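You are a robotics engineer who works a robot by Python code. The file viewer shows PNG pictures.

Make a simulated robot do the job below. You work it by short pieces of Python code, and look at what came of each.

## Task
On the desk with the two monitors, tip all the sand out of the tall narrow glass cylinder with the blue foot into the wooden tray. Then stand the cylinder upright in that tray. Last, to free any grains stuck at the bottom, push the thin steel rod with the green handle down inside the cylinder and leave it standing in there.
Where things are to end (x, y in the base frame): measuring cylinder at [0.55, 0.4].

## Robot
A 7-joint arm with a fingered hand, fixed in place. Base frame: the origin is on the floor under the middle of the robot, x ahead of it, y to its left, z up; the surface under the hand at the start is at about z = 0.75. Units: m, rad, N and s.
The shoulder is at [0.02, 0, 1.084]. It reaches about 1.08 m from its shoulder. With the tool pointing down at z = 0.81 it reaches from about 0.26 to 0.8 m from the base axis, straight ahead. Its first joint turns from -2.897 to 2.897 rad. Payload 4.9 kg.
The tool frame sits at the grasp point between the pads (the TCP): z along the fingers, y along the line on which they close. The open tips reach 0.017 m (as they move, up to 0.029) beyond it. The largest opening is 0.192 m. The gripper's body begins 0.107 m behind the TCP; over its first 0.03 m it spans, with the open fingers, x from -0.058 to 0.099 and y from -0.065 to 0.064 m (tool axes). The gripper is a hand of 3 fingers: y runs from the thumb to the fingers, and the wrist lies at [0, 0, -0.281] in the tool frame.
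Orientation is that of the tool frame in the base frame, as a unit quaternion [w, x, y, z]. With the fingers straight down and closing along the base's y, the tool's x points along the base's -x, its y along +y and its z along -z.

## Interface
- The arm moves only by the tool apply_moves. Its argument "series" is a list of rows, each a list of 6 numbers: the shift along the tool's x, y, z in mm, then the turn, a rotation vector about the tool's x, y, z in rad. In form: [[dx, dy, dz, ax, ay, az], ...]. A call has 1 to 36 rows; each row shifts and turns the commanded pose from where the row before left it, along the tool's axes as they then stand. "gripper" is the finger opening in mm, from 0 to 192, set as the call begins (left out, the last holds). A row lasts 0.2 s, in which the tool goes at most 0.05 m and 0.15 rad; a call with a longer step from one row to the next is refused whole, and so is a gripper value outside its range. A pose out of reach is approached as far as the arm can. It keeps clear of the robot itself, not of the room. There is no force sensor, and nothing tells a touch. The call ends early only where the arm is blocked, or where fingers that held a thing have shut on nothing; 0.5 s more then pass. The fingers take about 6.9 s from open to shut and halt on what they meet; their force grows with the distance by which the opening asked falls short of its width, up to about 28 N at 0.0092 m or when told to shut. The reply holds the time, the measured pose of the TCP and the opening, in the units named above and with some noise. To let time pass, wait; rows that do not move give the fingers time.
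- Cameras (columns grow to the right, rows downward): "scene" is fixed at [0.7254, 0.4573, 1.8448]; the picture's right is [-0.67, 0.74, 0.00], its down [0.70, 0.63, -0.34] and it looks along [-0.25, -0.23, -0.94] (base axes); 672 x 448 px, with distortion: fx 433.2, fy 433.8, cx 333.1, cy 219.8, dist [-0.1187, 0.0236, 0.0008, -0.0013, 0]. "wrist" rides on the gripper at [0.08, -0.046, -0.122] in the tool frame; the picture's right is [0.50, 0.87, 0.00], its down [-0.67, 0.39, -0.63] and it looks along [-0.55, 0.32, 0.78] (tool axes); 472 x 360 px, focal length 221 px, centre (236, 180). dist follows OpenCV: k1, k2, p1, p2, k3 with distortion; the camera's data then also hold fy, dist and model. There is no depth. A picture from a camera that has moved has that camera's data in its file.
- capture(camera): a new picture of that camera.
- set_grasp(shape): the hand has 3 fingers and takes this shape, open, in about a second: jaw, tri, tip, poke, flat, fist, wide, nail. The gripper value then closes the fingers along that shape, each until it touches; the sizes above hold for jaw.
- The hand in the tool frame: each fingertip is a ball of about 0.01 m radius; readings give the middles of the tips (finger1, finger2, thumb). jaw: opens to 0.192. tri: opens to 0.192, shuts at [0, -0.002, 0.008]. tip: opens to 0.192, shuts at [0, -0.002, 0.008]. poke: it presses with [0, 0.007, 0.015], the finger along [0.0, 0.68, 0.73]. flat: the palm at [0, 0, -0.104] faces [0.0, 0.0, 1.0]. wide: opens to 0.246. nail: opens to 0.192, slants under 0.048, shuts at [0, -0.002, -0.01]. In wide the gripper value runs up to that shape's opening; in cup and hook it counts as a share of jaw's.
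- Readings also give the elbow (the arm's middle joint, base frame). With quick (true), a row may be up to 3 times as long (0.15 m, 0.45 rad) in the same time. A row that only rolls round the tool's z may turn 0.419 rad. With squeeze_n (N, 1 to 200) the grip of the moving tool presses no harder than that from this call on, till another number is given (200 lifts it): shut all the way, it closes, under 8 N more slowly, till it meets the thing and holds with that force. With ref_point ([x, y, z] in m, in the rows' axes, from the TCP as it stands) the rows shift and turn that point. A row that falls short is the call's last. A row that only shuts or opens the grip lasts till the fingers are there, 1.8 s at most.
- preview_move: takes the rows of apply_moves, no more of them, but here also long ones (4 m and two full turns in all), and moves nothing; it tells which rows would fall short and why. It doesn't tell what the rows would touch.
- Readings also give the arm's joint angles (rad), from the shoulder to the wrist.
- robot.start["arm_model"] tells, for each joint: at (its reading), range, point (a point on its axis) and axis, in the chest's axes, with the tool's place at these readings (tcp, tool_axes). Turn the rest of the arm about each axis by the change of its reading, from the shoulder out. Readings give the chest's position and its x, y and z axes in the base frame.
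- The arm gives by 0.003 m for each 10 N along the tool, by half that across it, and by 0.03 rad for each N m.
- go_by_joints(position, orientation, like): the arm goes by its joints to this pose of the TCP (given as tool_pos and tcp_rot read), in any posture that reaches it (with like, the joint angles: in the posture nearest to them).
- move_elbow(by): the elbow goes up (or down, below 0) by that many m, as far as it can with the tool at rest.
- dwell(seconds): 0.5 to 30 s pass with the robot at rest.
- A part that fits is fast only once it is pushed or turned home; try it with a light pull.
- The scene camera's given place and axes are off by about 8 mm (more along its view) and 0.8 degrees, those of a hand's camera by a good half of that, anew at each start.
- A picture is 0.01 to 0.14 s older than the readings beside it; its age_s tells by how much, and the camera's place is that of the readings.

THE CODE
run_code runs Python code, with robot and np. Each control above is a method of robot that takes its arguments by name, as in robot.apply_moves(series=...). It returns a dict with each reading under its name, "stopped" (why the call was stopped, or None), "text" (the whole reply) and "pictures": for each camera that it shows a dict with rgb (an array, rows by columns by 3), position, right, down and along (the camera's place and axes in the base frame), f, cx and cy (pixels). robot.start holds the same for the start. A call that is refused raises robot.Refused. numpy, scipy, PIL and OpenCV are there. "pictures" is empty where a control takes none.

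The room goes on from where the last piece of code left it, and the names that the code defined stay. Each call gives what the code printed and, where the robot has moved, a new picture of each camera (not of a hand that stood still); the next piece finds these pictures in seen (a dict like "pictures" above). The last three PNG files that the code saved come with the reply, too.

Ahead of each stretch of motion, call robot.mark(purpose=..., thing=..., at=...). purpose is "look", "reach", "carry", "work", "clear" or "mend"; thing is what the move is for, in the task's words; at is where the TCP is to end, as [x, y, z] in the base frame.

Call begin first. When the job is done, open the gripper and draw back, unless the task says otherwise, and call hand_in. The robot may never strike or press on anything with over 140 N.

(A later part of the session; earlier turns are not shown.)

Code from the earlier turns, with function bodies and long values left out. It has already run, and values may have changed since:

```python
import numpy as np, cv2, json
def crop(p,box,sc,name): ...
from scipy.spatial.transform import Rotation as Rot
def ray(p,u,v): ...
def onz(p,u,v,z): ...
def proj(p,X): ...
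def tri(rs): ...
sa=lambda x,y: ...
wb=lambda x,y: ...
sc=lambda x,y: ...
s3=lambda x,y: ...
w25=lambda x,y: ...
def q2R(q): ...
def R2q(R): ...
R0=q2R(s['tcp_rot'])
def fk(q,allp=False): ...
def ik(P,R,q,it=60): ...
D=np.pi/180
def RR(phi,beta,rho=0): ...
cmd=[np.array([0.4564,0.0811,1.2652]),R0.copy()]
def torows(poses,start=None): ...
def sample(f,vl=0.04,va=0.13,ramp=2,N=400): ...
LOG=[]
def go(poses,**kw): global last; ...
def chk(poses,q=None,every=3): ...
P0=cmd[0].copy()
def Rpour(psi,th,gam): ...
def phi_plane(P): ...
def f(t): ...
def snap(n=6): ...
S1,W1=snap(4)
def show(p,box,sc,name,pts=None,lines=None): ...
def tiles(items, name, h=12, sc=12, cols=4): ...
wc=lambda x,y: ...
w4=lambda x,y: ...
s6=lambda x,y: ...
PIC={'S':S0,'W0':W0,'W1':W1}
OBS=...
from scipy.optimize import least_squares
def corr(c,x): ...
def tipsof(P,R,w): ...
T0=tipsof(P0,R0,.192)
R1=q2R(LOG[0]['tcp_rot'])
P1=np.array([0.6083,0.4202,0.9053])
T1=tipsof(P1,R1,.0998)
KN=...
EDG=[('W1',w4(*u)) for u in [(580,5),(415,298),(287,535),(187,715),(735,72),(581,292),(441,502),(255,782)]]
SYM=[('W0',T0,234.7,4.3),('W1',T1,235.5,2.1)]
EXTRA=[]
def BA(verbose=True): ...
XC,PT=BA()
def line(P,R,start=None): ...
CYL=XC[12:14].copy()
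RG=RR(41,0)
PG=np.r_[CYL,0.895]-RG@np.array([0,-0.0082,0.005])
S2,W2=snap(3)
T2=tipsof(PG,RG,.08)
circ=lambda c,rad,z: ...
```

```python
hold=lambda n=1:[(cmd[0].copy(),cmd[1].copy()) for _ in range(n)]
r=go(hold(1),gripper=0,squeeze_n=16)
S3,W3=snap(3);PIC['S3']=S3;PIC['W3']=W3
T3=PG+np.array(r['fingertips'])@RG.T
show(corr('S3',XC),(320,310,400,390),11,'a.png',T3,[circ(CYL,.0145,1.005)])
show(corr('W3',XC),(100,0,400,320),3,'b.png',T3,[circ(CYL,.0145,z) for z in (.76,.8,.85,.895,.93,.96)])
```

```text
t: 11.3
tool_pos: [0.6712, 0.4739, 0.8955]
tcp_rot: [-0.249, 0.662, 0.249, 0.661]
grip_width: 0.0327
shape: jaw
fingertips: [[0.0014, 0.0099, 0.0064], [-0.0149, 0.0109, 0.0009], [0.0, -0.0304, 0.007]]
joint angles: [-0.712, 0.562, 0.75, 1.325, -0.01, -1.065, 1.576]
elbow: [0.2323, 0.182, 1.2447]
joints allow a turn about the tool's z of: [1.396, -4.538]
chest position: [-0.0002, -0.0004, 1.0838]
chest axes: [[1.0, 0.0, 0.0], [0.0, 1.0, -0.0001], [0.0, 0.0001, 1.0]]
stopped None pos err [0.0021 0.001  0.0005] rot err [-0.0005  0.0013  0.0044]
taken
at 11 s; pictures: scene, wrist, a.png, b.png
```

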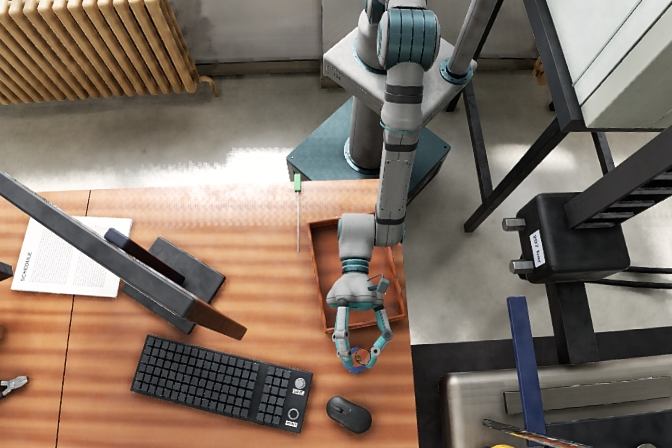

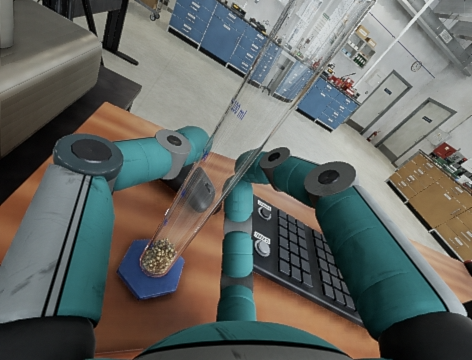

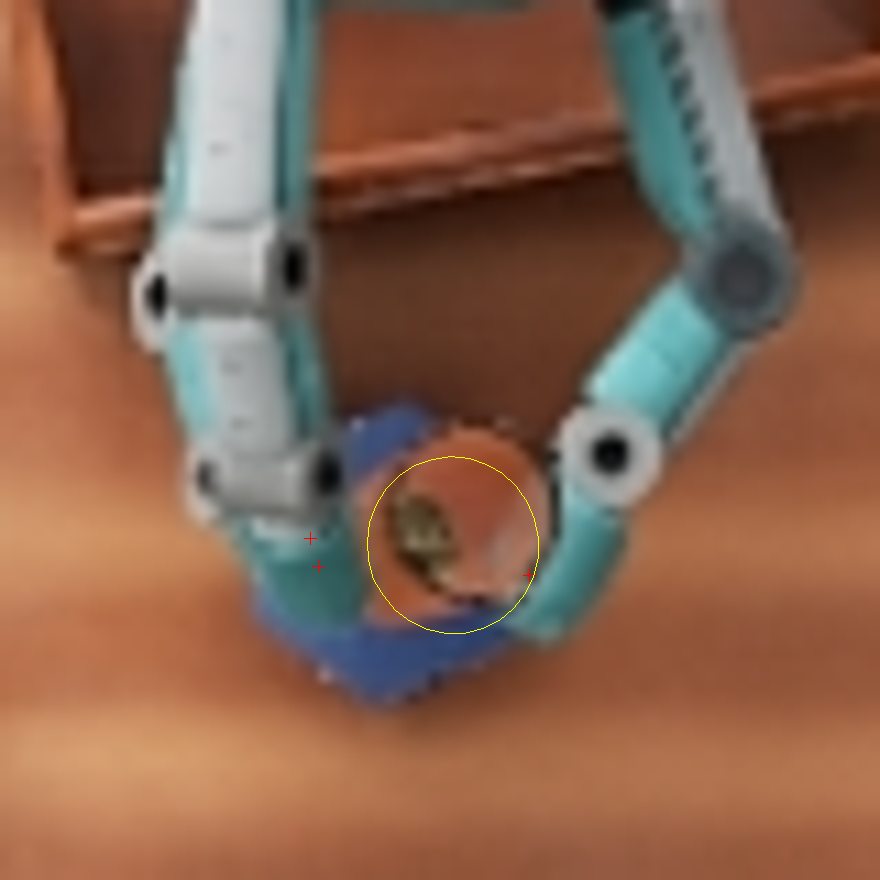

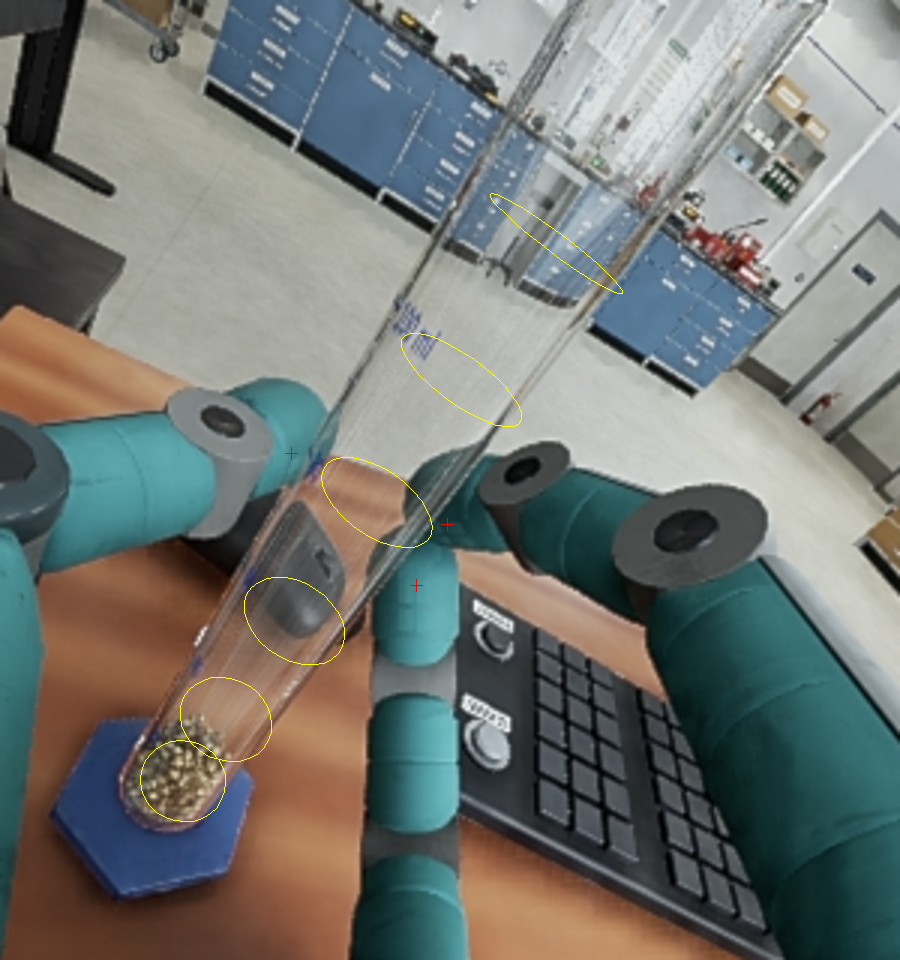

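```python
robot.mark(purpose="carry",thing="glass cylinder with sand, to over the wooden tray",at=[0.60,0.24,0.86])
r=go(sample(line(PG+[0,0,0.03],RG),0.012,0.1))
S4,W4=snap(3);PIC['S4']=S4;PIC['W4']=W4
show(corr('S4',XC),(320,310,400,390),11,'a.png')
show(corr('W4',XC),(100,0,400,320),3,'b.png')
show(corr('W3',XC),(100,0,400,320),3,'c.png')
```

```text
t: 12.7
tool_pos: [0.6699, 0.4734, 0.9248]
tcp_rot: [-0.249, 0.663, 0.249, 0.661]
grip_width: 0.0319
shape: jaw
fingertips: [[-0.0011, 0.0097, 0.0047], [-0.0157, 0.0104, 0.0014], [0.0, -0.0304, 0.007]]
joint angles: [-0.712, 0.49, 0.742, 1.37, -0.009, -1.028, 1.578]
elbow: [0.2259, 0.1764, 1.2684]
joints allow a turn about the tool's z of: [1.396, -4.538]
chest position: [-0.0001, -0.0004, 1.0838]
chest axes: [[1.0, 0.0, -0.0001], [0.0, 1.0, -0.0001], [0.0001, 0.0001, 1.0]]
stopped None pos err [ 0.0008  0.0005 -0.0002] rot err [-0.001   0.0026  0.0039]
taken
at 13 s; pictures: scene, wrist, a.png, b.png, c.png
```

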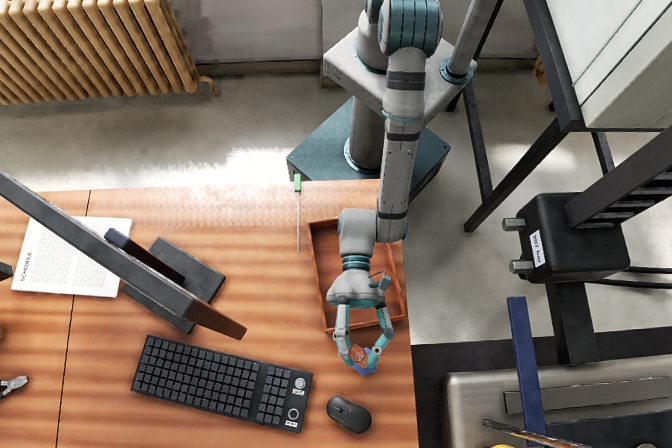

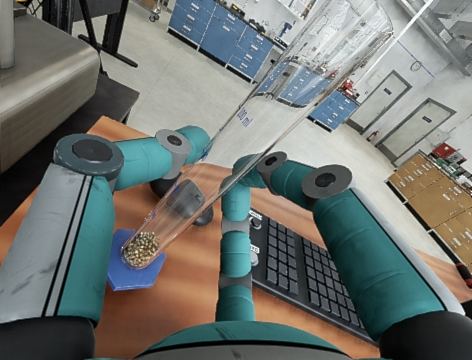

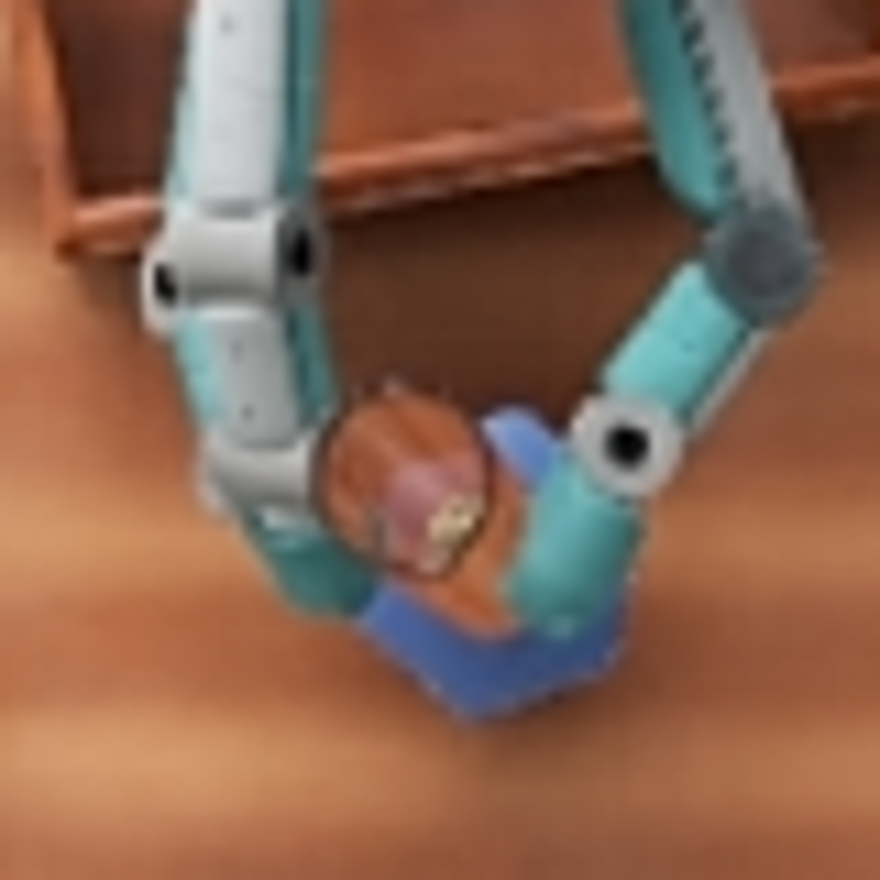

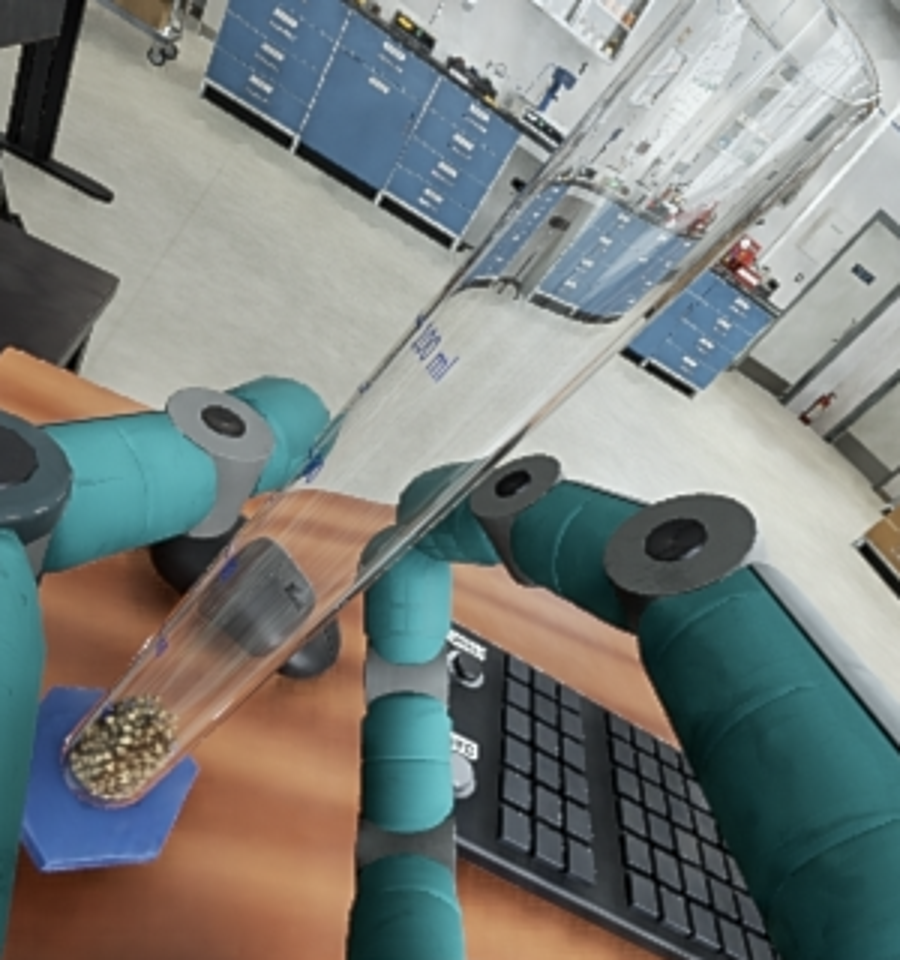

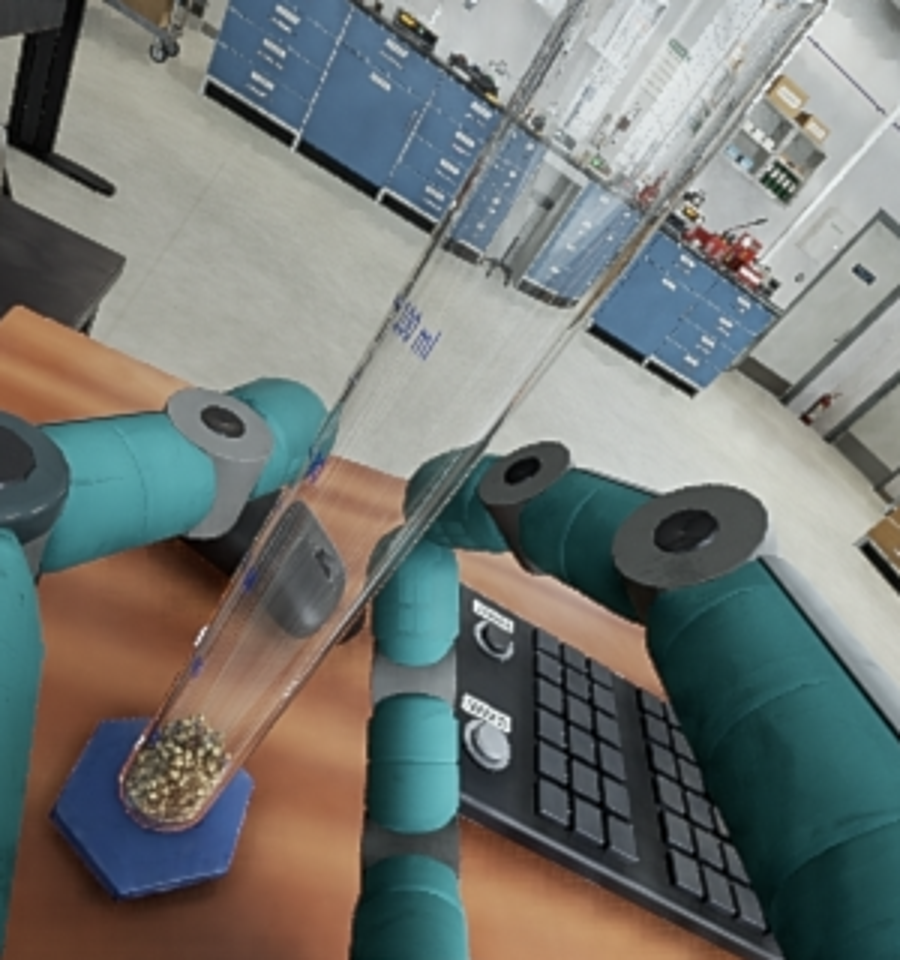

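```python
w3=lambda x,y:(100+x/3-.5,y/3-.5)
s11=lambda x,y:(320+x/11-.5,310+y/11-.5)
HL=0.248 # foot top to rim
def fitcyl(edges,verts,tops,F0,a0,free_r=False):
    a0=np.array(a0,float);e1=np.cross(a0,[.3,.9,.1]);e1/=np.linalg.norm(e1);B=np.stack([e1,np.cross(a0,e1),a0],1)
    def un(x): return x[:3],B@Rot.from_rotvec(x[3:6]).as_matrix()
    def res(x):
        F,R=un(x);a=R[:,2];e=[[(x[6]-.0147)/.0005,(x[7]-.0333)/.0004]]
        H=np.array([F+x[7]*(np.cos(k*np.pi/3)*R[:,0]+np.sin(k*np.pi/3)*R[:,1]) for k in range(6)])
        for c,uv in edges:
            o,d=ray(corr(c,XC),*uv);n=np.cross(d,a);n/=np.linalg.norm(n);e.append([(abs(n@(F-o))-x[6])/.0006])
        for c,uv in verts:
            dd=proj(corr(c,XC),H)-uv;e.append(dd[np.argmin((dd**2).sum(1))]/.7)
        for c,uv in tops: e.append((proj(corr(c,XC),F+HL*a)[0]-uv)/.5)
        return np.concatenate(e)
    o=min([least_squares(res,np.r_[F0,0,0,k,.0147,.0333],x_scale=.01) for k in (0,.35,.7)],key=lambda o:o.cost)
    F,R=un(o.x);print('cost',round(o.cost,1),'foot',F,'axis',R[:,2],'r',o.x[6:]);return F,R
F3,C3=fitcyl([('W3',w3(*u)) for u in [(570,0),(480,150),(395,300),(245,575),(160,715),(827,5),(660,215),(510,412),(370,595),(250,752)]],
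 [('W3',w3(*u)) for u in [(103,720),(52,812),(120,895),(222,879),(252,785)]]+[('S3',s11(*u)) for u in [(408,400),(378,710),(252,610)]],[('S3',s11(468,515))],[.66,.48,.757],[0,0,1])
F4,C4=fitcyl([('W4',w3(*u)) for u in [(680,0),(535,178),(418,320),(250,515),(100,700),(876,108),(700,272),(520,437),(350,594),(200,737)]],
 [('W4',w3(*u)) for u in [(52,686),(197,765),(158,858),(45,868)]]+[('S4',s11(*u)) for u in [(478,722),(618,665),(358,625),(520,403)]],[('S4',s11(403,483))],[.66,.48,.787],[0,0,1])
def inhand(F,C,P,R):
    f=R.T@(F-P);a=R.T@C[:,2];print('in hand foot',f,'axis',a,'at x=0',f-a*f[0]/a[0]);return f,a
inhand(F3,C3,PG+[.001,.0007,0],RG);f4,a4=inhand(F4,C4,cmd[0]+[.001,.0007,0],RG)
```

```text
cost 13.5 foot [0.6612 0.4826 0.7534] axis [-0.0029  0.0024  1.    ] r [0.0146 0.0332]
cost 6.8 foot [0.6481 0.5005 0.7844] axis [ 0.075  -0.1222  0.9897] r [0.0147 0.0333]
in hand foot [-0.1416 -0.0126 -0.0008] axis [ 1.     -0.0037 -0.0007] at x=0 [ 0.     -0.0131 -0.0009]
in hand foot [-0.1406 -0.0347  0.001 ] axis [ 0.9897  0.1414 -0.0236] at x=0 [ 0.     -0.0146 -0.0023]
at 13 s; pictures: none, as the robot has not moved
```

```python
def upright(R,a):
    aw=R@a;v=np.cross(aw,[0,0,1]);return Rot.from_rotvec(v/np.linalg.norm(v)*np.arccos(aw[2])).as_matrix()@R
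Ru=upright(RG,a4);Pu=np.array([0.660,0.4835,0.7535])-Ru@f4-[.001,.0007,0]
robot.mark(purpose="mend",thing="glass cylinder, grip it anew",at=Pu.tolist())
r=go(sample(line(Pu,Ru),0.008,0.05))
r=go(hold(1),gripper=62)
S5,W5=snap(3);PIC['S5']=S5;PIC['W5']=W5
show(corr('S5',XC),(320,310,400,390),11,'a.png')
show(corr('W5',XC),(100,0,400,320),3,'b.png')
```

```text
t: 14.8
tool_pos: [0.6711, 0.4734, 0.8979]
tcp_rot: [-0.199, 0.65, 0.298, 0.67]
grip_width: 0.0319
shape: jaw
fingertips: [[0.0002, 0.0089, 0.0046], [-0.0155, 0.0087, 0.001], [0.0, -0.0304, 0.007]]
joint angles: [-0.712, 0.541, 0.745, 1.337, -0.007, -1.03, 1.433]
elbow: [0.2315, 0.181, 1.2491]
joints allow a turn about the tool's z of: [1.571, -4.363]
chest position: [-0.0002, -0.0004, 1.0838]
chest axes: [[1.0, 0.0, 0.0], [0.0, 1.0, -0.0001], [0.0, 0.0001, 1.0]]
stopped None pos err [ 0.0008 -0.      0.0003] rot err [ 0.0011 -0.0001  0.0047]
t: 16.2
tool_pos: [0.6717, 0.4728, 0.8979]
tcp_rot: [-0.198, 0.651, 0.299, 0.67]
grip_width: 0.0627
shape: jaw
fingertips: [[0.0348, 0.0205, 0.0071], [-0.0352, 0.0206, 0.0084], [0.0003, -0.041, 0.0087]]
joint angles: [-0.712, 0.543, 0.745, 1.337, -0.007, -1.03, 1.431]
elbow: [0.2311, 0.1797, 1.2524]
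joints allow a turn about the tool's z of: [1.571, -4.363]
chest position: [-0.0001, -0.0004, 1.0838]
chest axes: [[1.0, 0.0, -0.0001], [0.0, 1.0, -0.0001], [0.0001, 0.0001, 1.0]]
stopped None pos err [ 0.0014 -0.0006  0.0003] rot err [-0.0019  0.0003  0.004 ]
taken
at 16 s; pictures: scene, wrist, a.png, b.png
```

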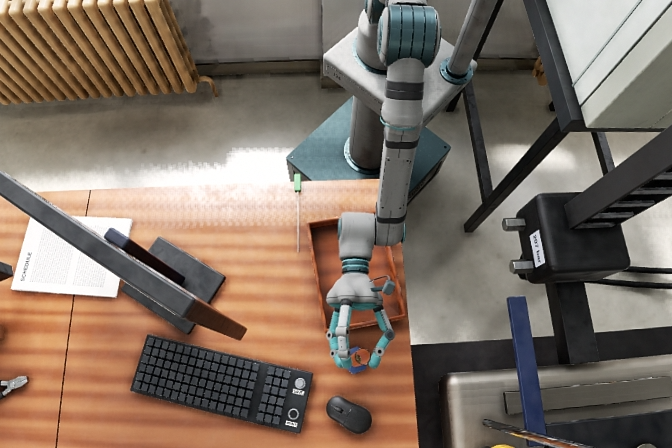

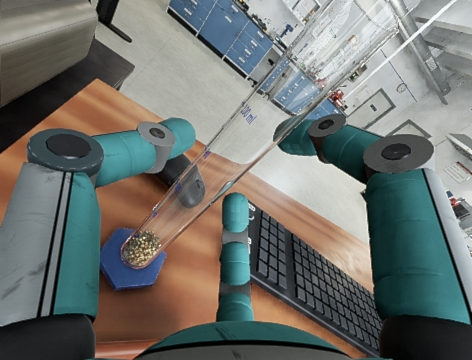

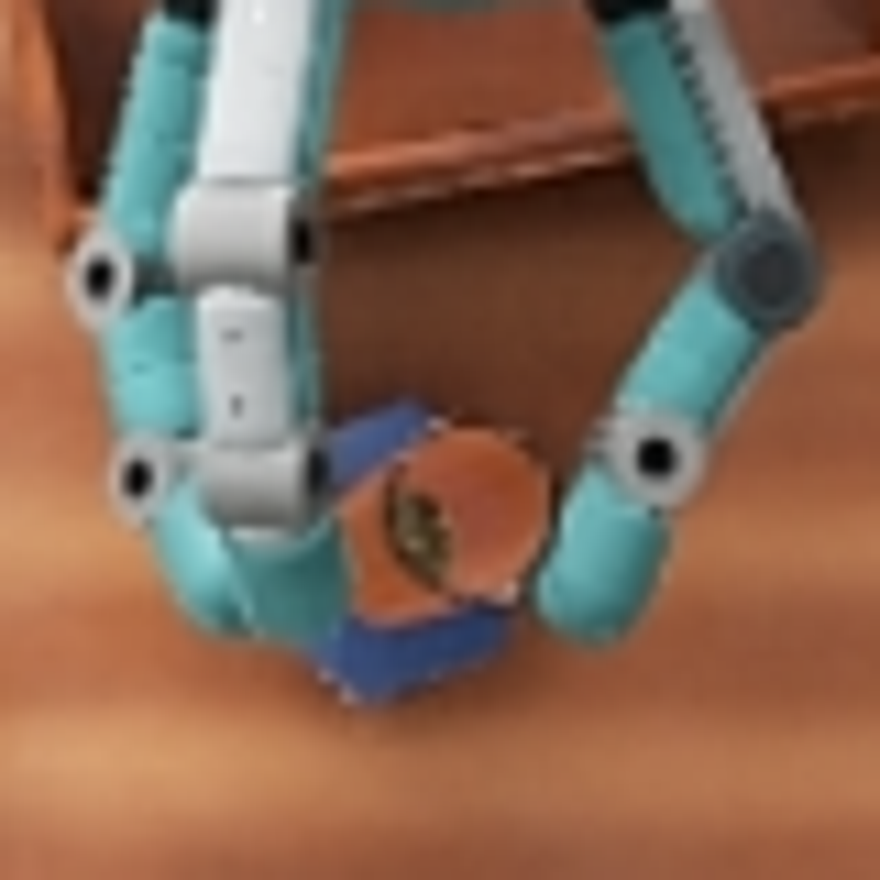

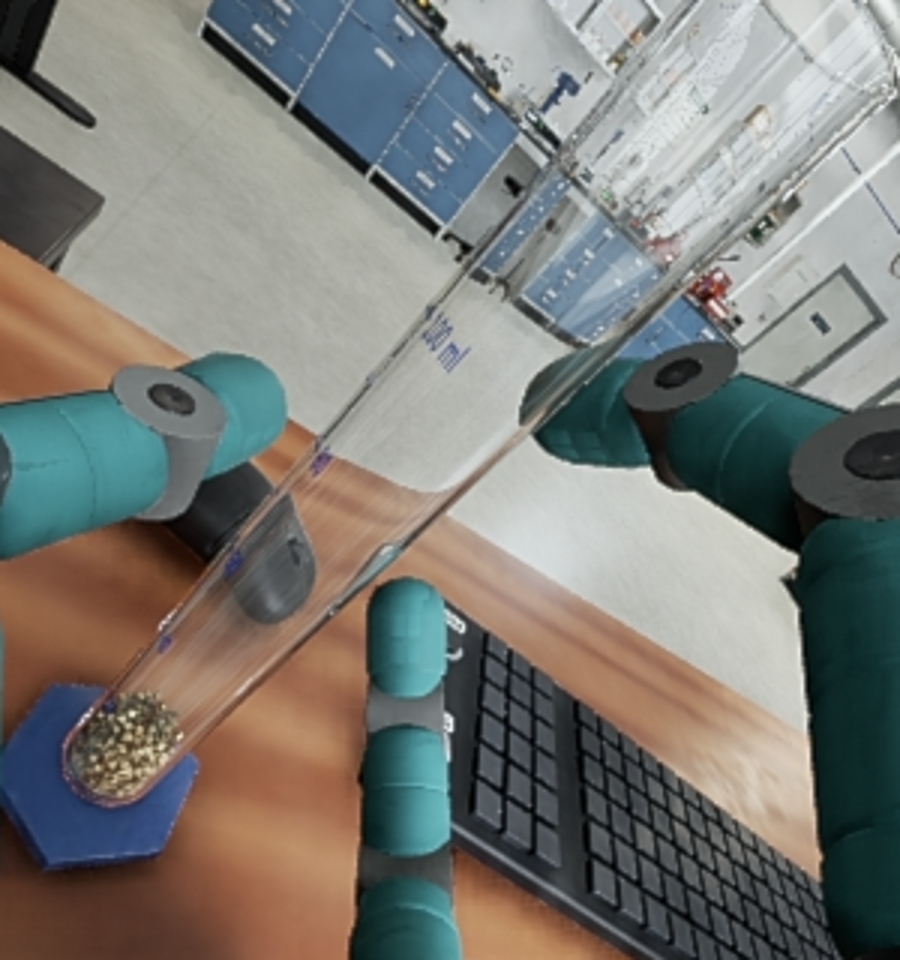

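```python
OFF=np.array([.0011,.0005,0])
CYL=np.array([0.6612,0.4828])
PG=np.r_[CYL,0.886]-RG@np.array([0,-0.008,0.0075])-OFF
r=go(sample(line(PG,RG),0.01,0.08))
r=go(hold(1),gripper=37,squeeze_n=7)
S6,W6=snap(3);PIC['S6']=S6;PIC['W6']=W6
show(corr('S6',XC),(320,310,400,390),11,'a.png')
show(corr('W6',XC),(100,0,400,320),3,'b.png',None,[circ(CYL,.0145,z) for z in (.76,.8,.85,.895,.93,.96)])
```

```text
t: 17.4
tool_pos: [0.6598, 0.472, 0.8854]
tcp_rot: [-0.248, 0.661, 0.249, 0.663]
grip_width: 0.0623
shape: jaw
fingertips: [[0.0348, 0.0205, 0.0071], [-0.0352, 0.0206, 0.0084], [0.0003, -0.041, 0.0087]]
joint angles: [-0.723, 0.562, 0.766, 1.333, 0.002, -1.093, 1.567]
elbow: [0.2329, 0.1846, 1.2406]
joints allow a turn about the tool's z of: [1.396, -4.538]
chest position: [-0.0001, -0.0004, 1.0838]
chest axes: [[1.0, 0.0, -0.0001], [0.0, 1.0, -0.0001], [0.0001, 0.0001, 1.0]]
stopped None pos err [ 0.0001  0.0007 -0.0006] rot err [-0.0003 -0.0031  0.0026]
t: 18.6
tool_pos: [0.6599, 0.4719, 0.8855]
tcp_rot: [-0.248, 0.661, 0.25, 0.663]
grip_width: 0.0423
shape: jaw
fingertips: [[0.0212, 0.0141, 0.0056], [-0.022, 0.0154, 0.0056], [0.0007, -0.0301, 0.0071]]
joint angles: [-0.723, 0.562, 0.766, 1.333, 0.002, -1.093, 1.566]
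elbow: [0.2329, 0.1846, 1.2406]
joints allow a turn about the tool's z of: [1.396, -4.538]
chest position: [-0.0001, -0.0004, 1.0838]
chest axes: [[1.0, 0.0, -0.0001], [0.0, 1.0, -0.0001], [0.0001, 0.0001, 1.0]]
stopped None pos err [ 0.0002  0.0006 -0.0005] rot err [-0.0017 -0.0036  0.0039]
taken
at 19 s; pictures: scene, wrist, a.png, b.png
```

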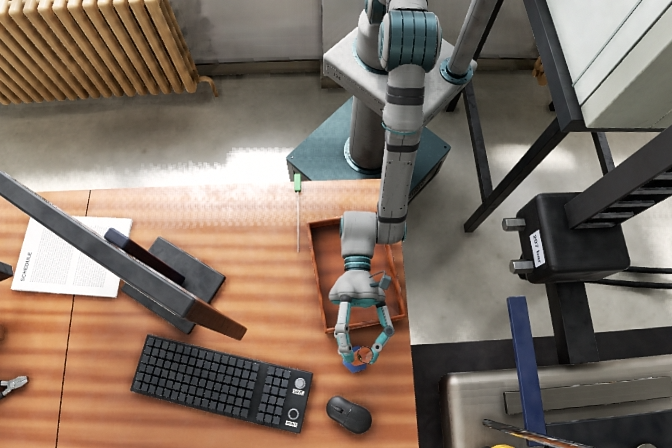

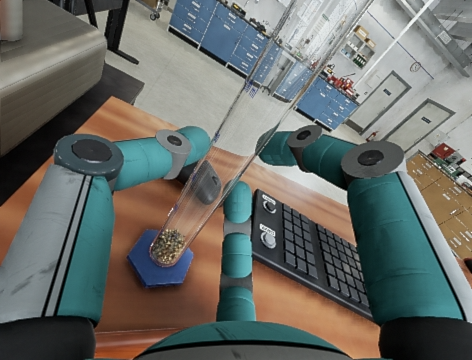

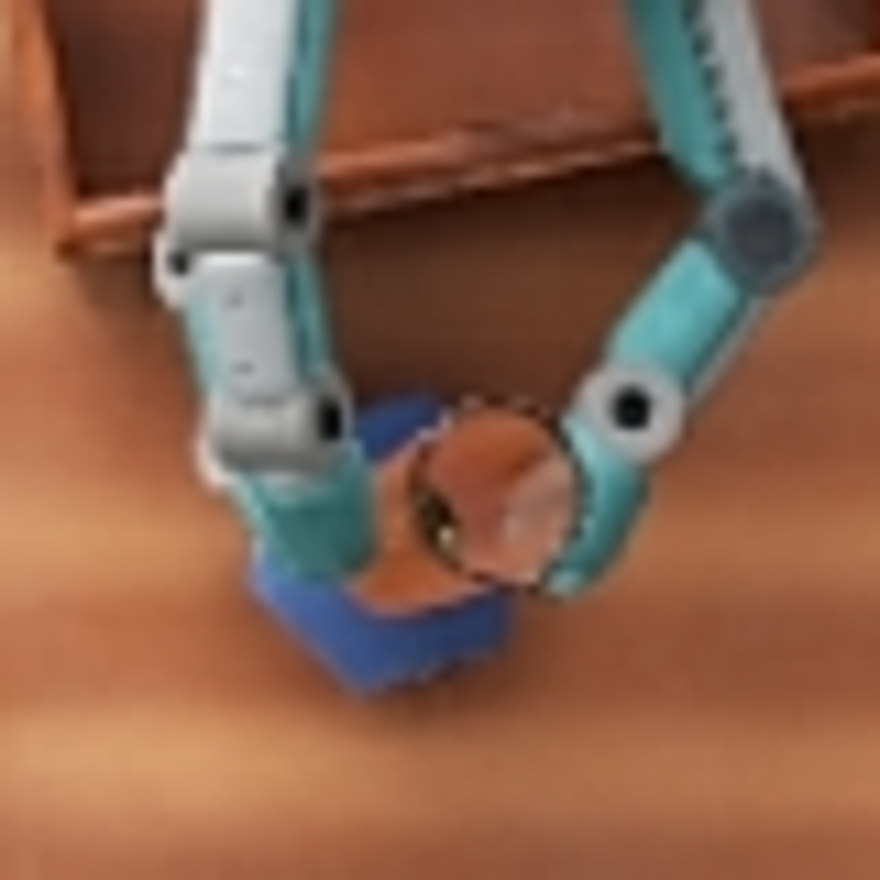

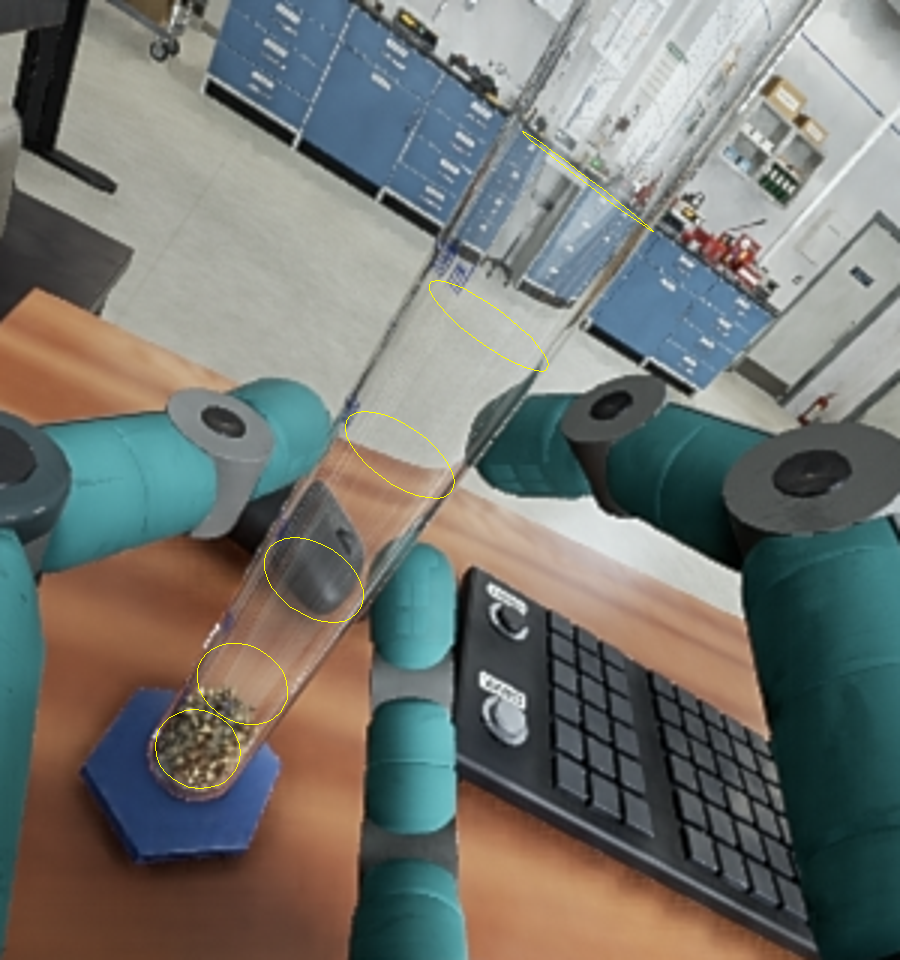

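```python
robot.mark(purpose="carry",thing="glass cylinder with sand, to over the wooden tray",at=[0.61,0.24,0.86])
r=go(sample(line(PG+[0,0,0.04],RG),0.014,0.1))
S7,W7=snap(3);PIC['S7']=S7;PIC['W7']=W7
show(corr('S7',XC),(320,310,400,390),11,'a.png')
show(corr('W7',XC),(100,0,400,320),3,'b.png')
```

```text
t: 20.0
tool_pos: [0.6591, 0.4722, 0.9249]
tcp_rot: [-0.249, 0.662, 0.25, 0.662]
grip_width: 0.0423
shape: jaw
fingertips: [[0.0209, 0.0137, 0.0042], [-0.0213, 0.014, 0.0048], [0.0008, -0.0308, 0.0067]]
joint angles: [-0.723, 0.466, 0.754, 1.393, 0.002, -1.044, 1.566]
elbow: [0.2198, 0.176, 1.27]
joints allow a turn about the tool's z of: [1.396, -4.538]
chest position: [-0.0001, -0.0004, 1.0838]
chest axes: [[1.0, 0.0, -0.0001], [0.0, 1.0, -0.0001], [0.0001, 0.0001, 1.0]]
stopped None pos err [-0.0006  0.0009 -0.0011] rot err [-0.0013 -0.0005  0.0053]
taken
at 20 s; pictures: scene, wrist, a.png, b.png
```

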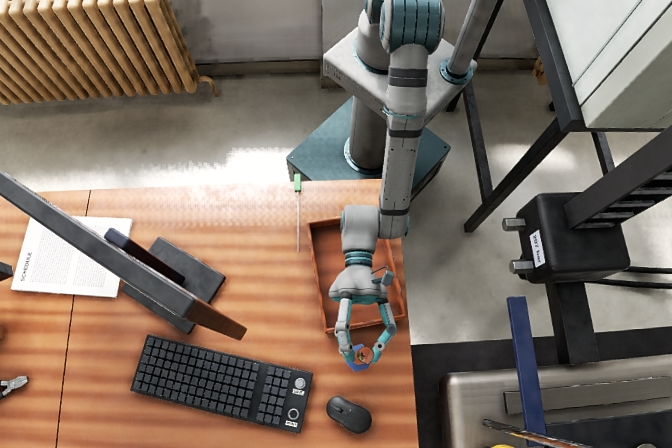

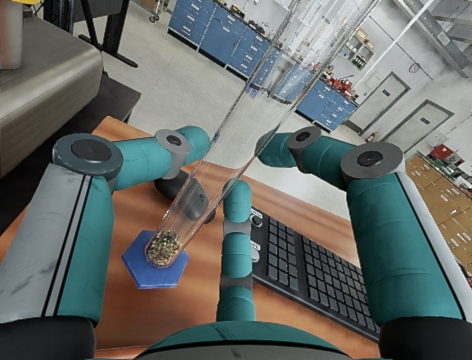

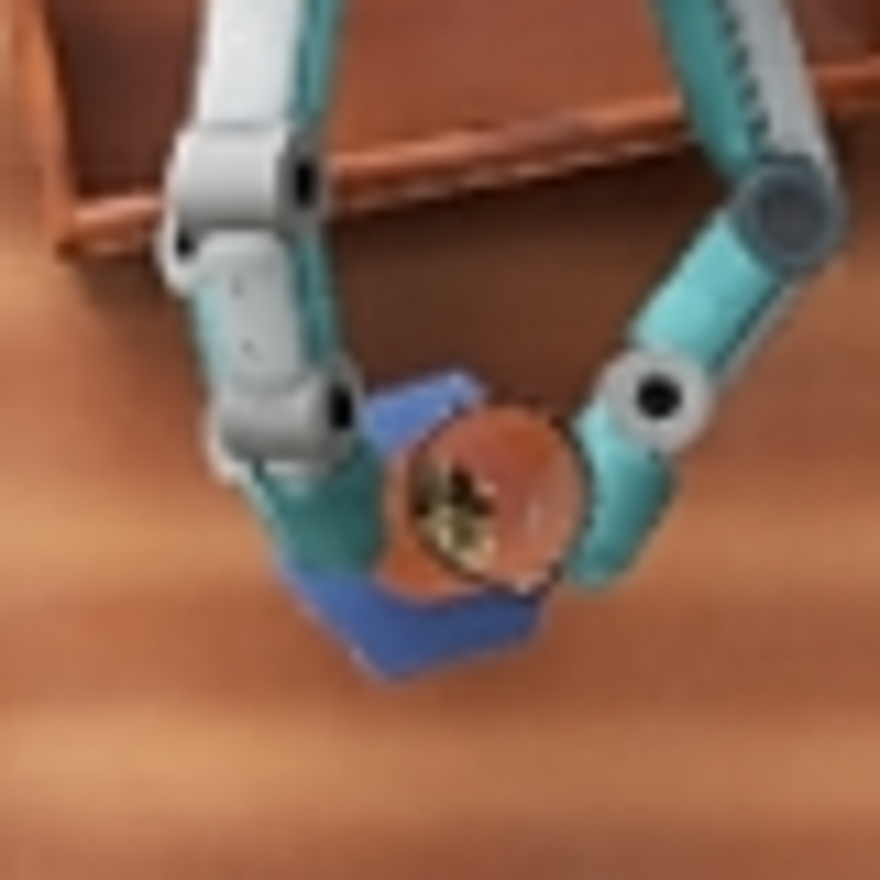

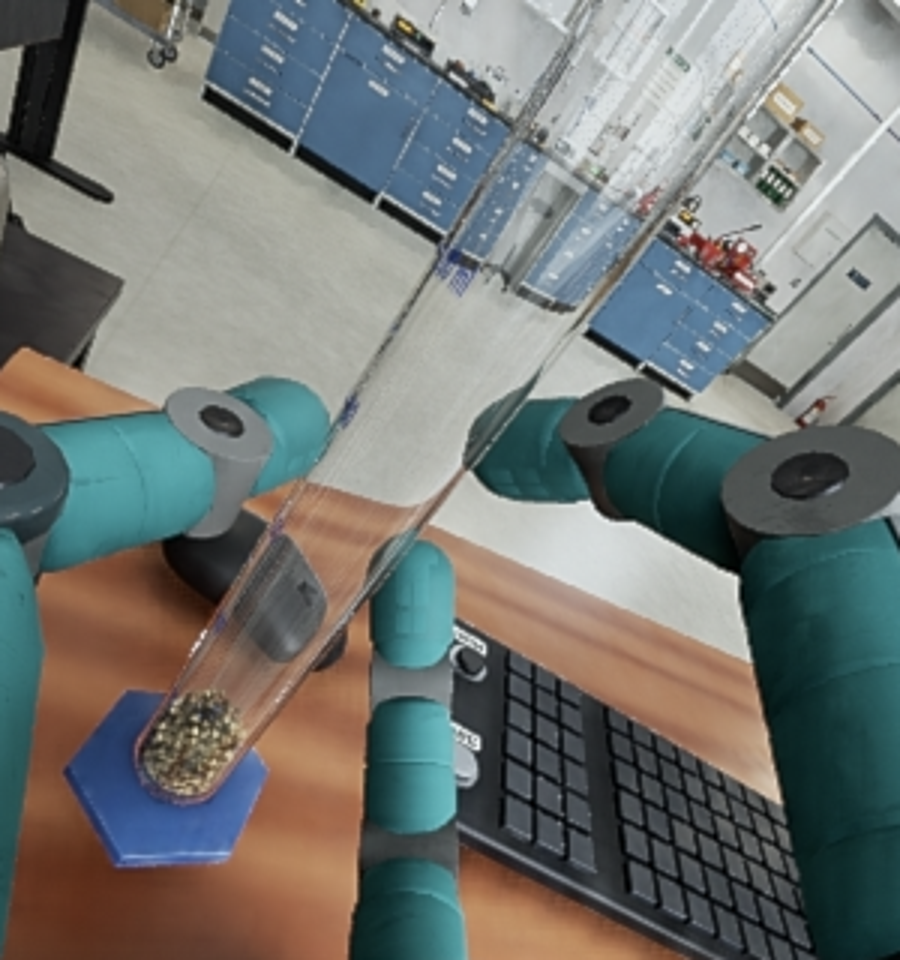

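```python
F7,C7=fitcyl([('W7',w3(*u)) for u in [(580,0),(490,165),(415,288),(275,520),(170,705),(840,0),(680,200),(540,375),(362,605),(240,760)]],
 [('W7',w3(*u)) for u in [(125,691),(65,770),(117,861),(228,857),(268,770)]]+[('S7',s11(*u)) for u in [(465,368),(385,685),(540,635)]],[('S7',s11(500,497))],[.66,.48,.79],[0,0,1])
f7,a7=inhand(F7,C7,cmd[0],RG)
TC=np.mean([PT['tray%d'%i] for i in (1,2,3,4)],0);TU=(PT['tray3']+PT['tray4']-PT['tray1']-PT['tray2']);TU[2]=0;TU/=np.linalg.norm(TU);TW=np.cross([0,0,1],TU)
def tray(u,w,z): return np.r_[(TC+u*TU+w*TW)[:2],z]
def handpts(w):
    Rr=w/2+.01;o=[]
    for k,an in enumerate((30,150,270)):
        d=np.array([np.cos(an*D),np.sin(an*D),0]);ch=[(Rr,.008),(Rr+.012,-.02),(.056+.45*Rr,-.056),(.045,-.104)]
        for (r0,z0),(r1,z1) in zip(ch,ch[1:]):
            for t in (0,.33,.66): o.append((f'f{k}',d*(r0+(r1-r0)*t)+[0,0,z0+(z1-z0)*t],.0125))
    for an in range(0,360,30): o.append(('body',np.array([.05*np.cos(an*D),.05*np.sin(an*D),-.12]),.016))
    o+=[('cam',np.array([.08,-.046,z]),.022) for z in (-.125,-.145)]+[('wrist',np.array([0,0,z]),.052) for z in (-.2,-.24,-.281)]
    return o
def cylpts(f,a): return [('cyl',f+a*t,.015) for t in np.linspace(.012,HL,14)]+[('foot',f+.032*np.array([0,np.cos(k),np.sin(k)]),.004) for k in np.arange(12)*30*D]
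def boxd(p,c,ax,h):
    q=np.abs(ax@(p-c))-h;return np.linalg.norm(np.maximum(q,0))+min(q.max(),0)
TA=np.array([TU,TW,[0,0,1]]);md=np.array([.215,-.977,0]);MA=np.array([md,np.cross([0,0,1],md),[0,0,1]])
BOX=[('desk',np.array([.6,.2,.7]),np.eye(3),np.array([1,1,.05])),('mon',np.array([.78,.259,1.06])+.3*md+.016*MA[1],MA,np.array([.3,.016,.2]))]
BOX+=[('tray',tray(sg*.135,0,.773),TA,np.array([.003,.099,.023])) for sg in (1,-1)]+[('tray',tray(0,sg*.096,.773),TA,np.array([.138,.003,.023])) for sg in (1,-1)]
def clear(poses,pts):
    best={}
    for i,(P,R) in enumerate(poses):
        for n,p,rad in pts:
            for b,c,ax,h in BOX:
                d=boxd(P+R@p,c,ax,h)-rad
                if d<best.get((n,b),(.05,))[0]: best[n,b]=(round(float(d),3),i)
    print(best)
MO=f7+HL*a7;psi,gam=152,20
def pourpose(th,u=-.03,w=-.02):
    r=Rpour(psi,th,gam);z=np.interp(th,[70,80,90,100,110,150],[.895,.86,.835,.822,.818,.818])
    return tray(u,w,z)-r@MO,r
Pa=cmd[0].copy();Pb,Rb=pourpose(72)
def f(t):
    c1=Pa+[0,0,.07];c2=Pb+[.01,.06,.09]
    p=(1-t)**3*Pa+3*t*(1-t)**2*c1+3*t*t*(1-t)*c2+t**3*Pb
    k=t**1.6
    return p,Rpour(psi,72*k,(41+90-psi)*(1-k)+gam*k)
path2=sample(f,.025,.085,3);print(len(path2));q2=chk(path2);clear(path2,handpts(.042)+cylpts(f7,a7))
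pp=[pourpose(t) for t in range(75,146,5)];chk(pp,q2);clear(pp,handpts(.042)+cylpts(f7,a7))
print(robot.preview_move(series=torows(path2+pp[::2]))['text'])
```

```text
cost 12.6 foot [0.6545 0.4822 0.7946] axis [0.0155 0.0011 0.9999] r [0.0148 0.0334]
in hand foot [-0.1314 -0.0115  0.0032] axis [0.9999 0.0093 0.0124] at x=0 [ 0.     -0.0103  0.0048]
21
0 [0.66  0.471 0.932] wrist [0.448 0.286 0.932] [-0.72  0.45  0.75  1.4   0.   -1.04  1.56] 0.0
3 [0.65  0.44  0.959] wrist [0.456 0.237 0.947] [-0.63  0.36  0.79  1.5  -0.19 -1.12  1.51] 0.0
6 [0.636 0.389 0.957] wrist [0.469 0.163 0.941] [-0.48  0.31  0.84  1.58 -0.49 -1.25  1.4 ] 0.0
9 [0.623 0.342 0.941] wrist [0.483 0.098 0.936] [-0.31  0.29  0.86  1.61 -0.77 -1.31  1.25] 0.0
12 [0.612 0.301 0.92 ] wrist [0.495 0.046 0.937] [-0.17  0.28  0.88  1.61 -1.02 -1.31  1.09] 0.0
15 [0.604 0.268 0.895] wrist [0.502 0.011 0.944] [-0.07  0.27  0.88  1.61 -1.21 -1.24  0.93] 0.0
18 [0.599 0.245 0.869] wrist [ 0.502 -0.005  0.952] [-0.02  0.24  0.89  1.62 -1.32 -1.15  0.78] 0.0
20 [0.598 0.24  0.862] wrist [ 0.5   -0.007  0.954] [-0.02  0.23  0.9   1.62 -1.33 -1.12  0.74] 0.0
{('cyl', 'desk'): (0.048, 0), ('foot', 'desk'): (0.026, 20), ('foot', 'tray'): (0.015, 7), ('cyl', 'tray'): (0.031, 6), ('f2', 'tray'): (0.026, 18)}
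0 [0.599 0.24  0.858] wrist [ 0.497 -0.005  0.951] [-0.03  0.22  0.91  1.62 -1.31 -1.1   0.67] 0.0
3 [0.6   0.239 0.846] wrist [0.476 0.006 0.942] [-0.07  0.17  0.98  1.63 -1.16 -1.05  0.35] 0.0
6 [0.594 0.242 0.861] wrist [0.448 0.021 0.953] [-0.14  0.05  1.05  1.69 -0.99 -1.01  0.04] 0.0
9 [0.582 0.249 0.886] wrist [0.415 0.038 0.969] [-0.22 -0.1   1.1   1.76 -0.81 -0.99 -0.27] 0.0
12 [0.563 0.259 0.908] wrist [0.379 0.057 0.976] [-0.31 -0.23  1.16  1.83 -0.61 -1.   -0.59] 0.0
14 [0.549 0.266 0.92 ] wrist [0.355 0.07  0.975] [-0.39 -0.29  1.19  1.86 -0.47 -1.02 -0.81] 0.0
{('f2', 'tray'): (0.027, 1), ('cyl', 'tray'): (0.023, 5), ('foot', 'desk'): (0.028, 0), ('f2', 'desk'): (0.037, 3), ('cam', 'tray'): (0.025, 5), ('body', 'tray'): (0.044, 3), ('f0', 'tray'): (0.05, 3)}
every row is in reach
fingertips at the last pose, as now bent (base frame): [[0.534, 0.285, 0.909], [0.556, 0.274, 0.944], [0.57, 0.251, 0.902]]
at 20 s; pictures: scene, wrist
```

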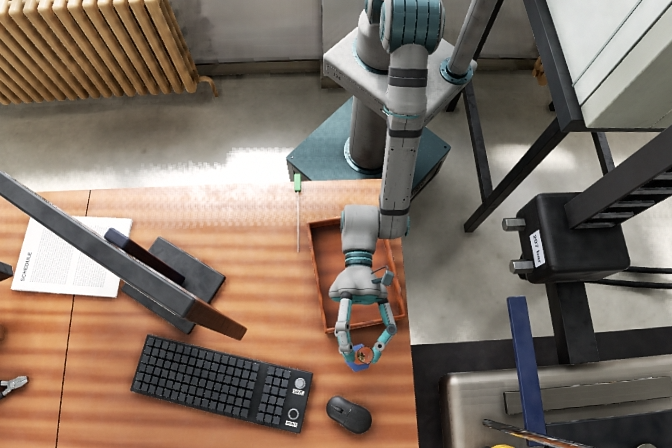

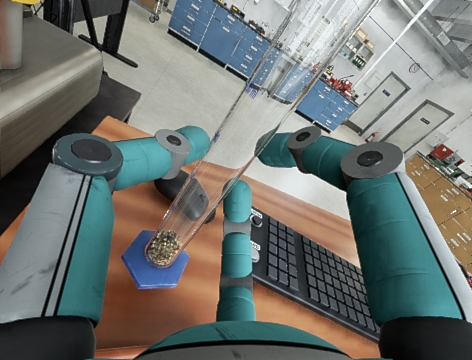

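```python
def pourpose(th,u=-.03,w=-.02):
    r=Rpour(psi,th,gam);z=np.interp(th,[60,70,80,90,100,110,150],[.935,.897,.862,.835,.822,.818,.818])
    return tray(u,w,z)-r@MO,r
Pb,Rb=pourpose(60)
def f(t):
    c1=Pa+[0,0,.085];c2=Pb+[.01,.06,.10]
    p=(1-t)**3*Pa+3*t*(1-t)**2*c1+3*t*t*(1-t)*c2+t**3*Pb
    k=t**1.6
    return p,Rpour(psi,60*k,(41+90-psi)*(1-k)+gam*k)
path2=sample(f,.025,.08,3);clear(path2,handpts(.042)+cylpts(f7,a7))
r=go(path2)
S8,W8=snap(3);PIC['S8']=S8;PIC['W8']=W8
show(corr('S8',XC),(210,180,420,360),5,'a.png',[cmd[0]+cmd[1]@MO,cmd[0]+cmd[1]@f7])
show(corr('W8',XC),(100,0,400,320),3,'b.png')
```

```text
{('cyl', 'desk'): (0.048, 0), ('foot', 'desk'): (0.029, 19), ('foot', 'tray'): (0.031, 9), ('cyl', 'tray'): (0.049, 7), ('f2', 'tray'): (0.04, 19)}
t: 24.6
tool_pos: [0.5912, 0.2439, 0.886]
tcp_rot: [-0.072, 0.336, 0.732, 0.589]
grip_width: 0.0417
shape: jaw
fingertips: [[0.021, 0.0146, 0.0058], [-0.0221, 0.0117, 0.006], [0.0002, -0.0301, 0.0076]]
joint angles: [0.003, 0.232, 0.852, 1.635, -1.419, -1.173, 0.99]
elbow: [0.242, 0.0001, 1.3082]
joints allow a turn about the tool's z of: [2.094, -4.189]
chest position: [-0.0001, -0.0005, 1.0838]
chest axes: [[1.0, 0.0, -0.0001], [0.0, 1.0, 0.0], [0.0001, 0.0, 1.0]]
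stopped None pos err [-0.      0.0001 -0.0001] rot err [ 0.0001  0.001  -0.0003]
taken
at 25 s; pictures: scene, wrist, a.png, b.png
```

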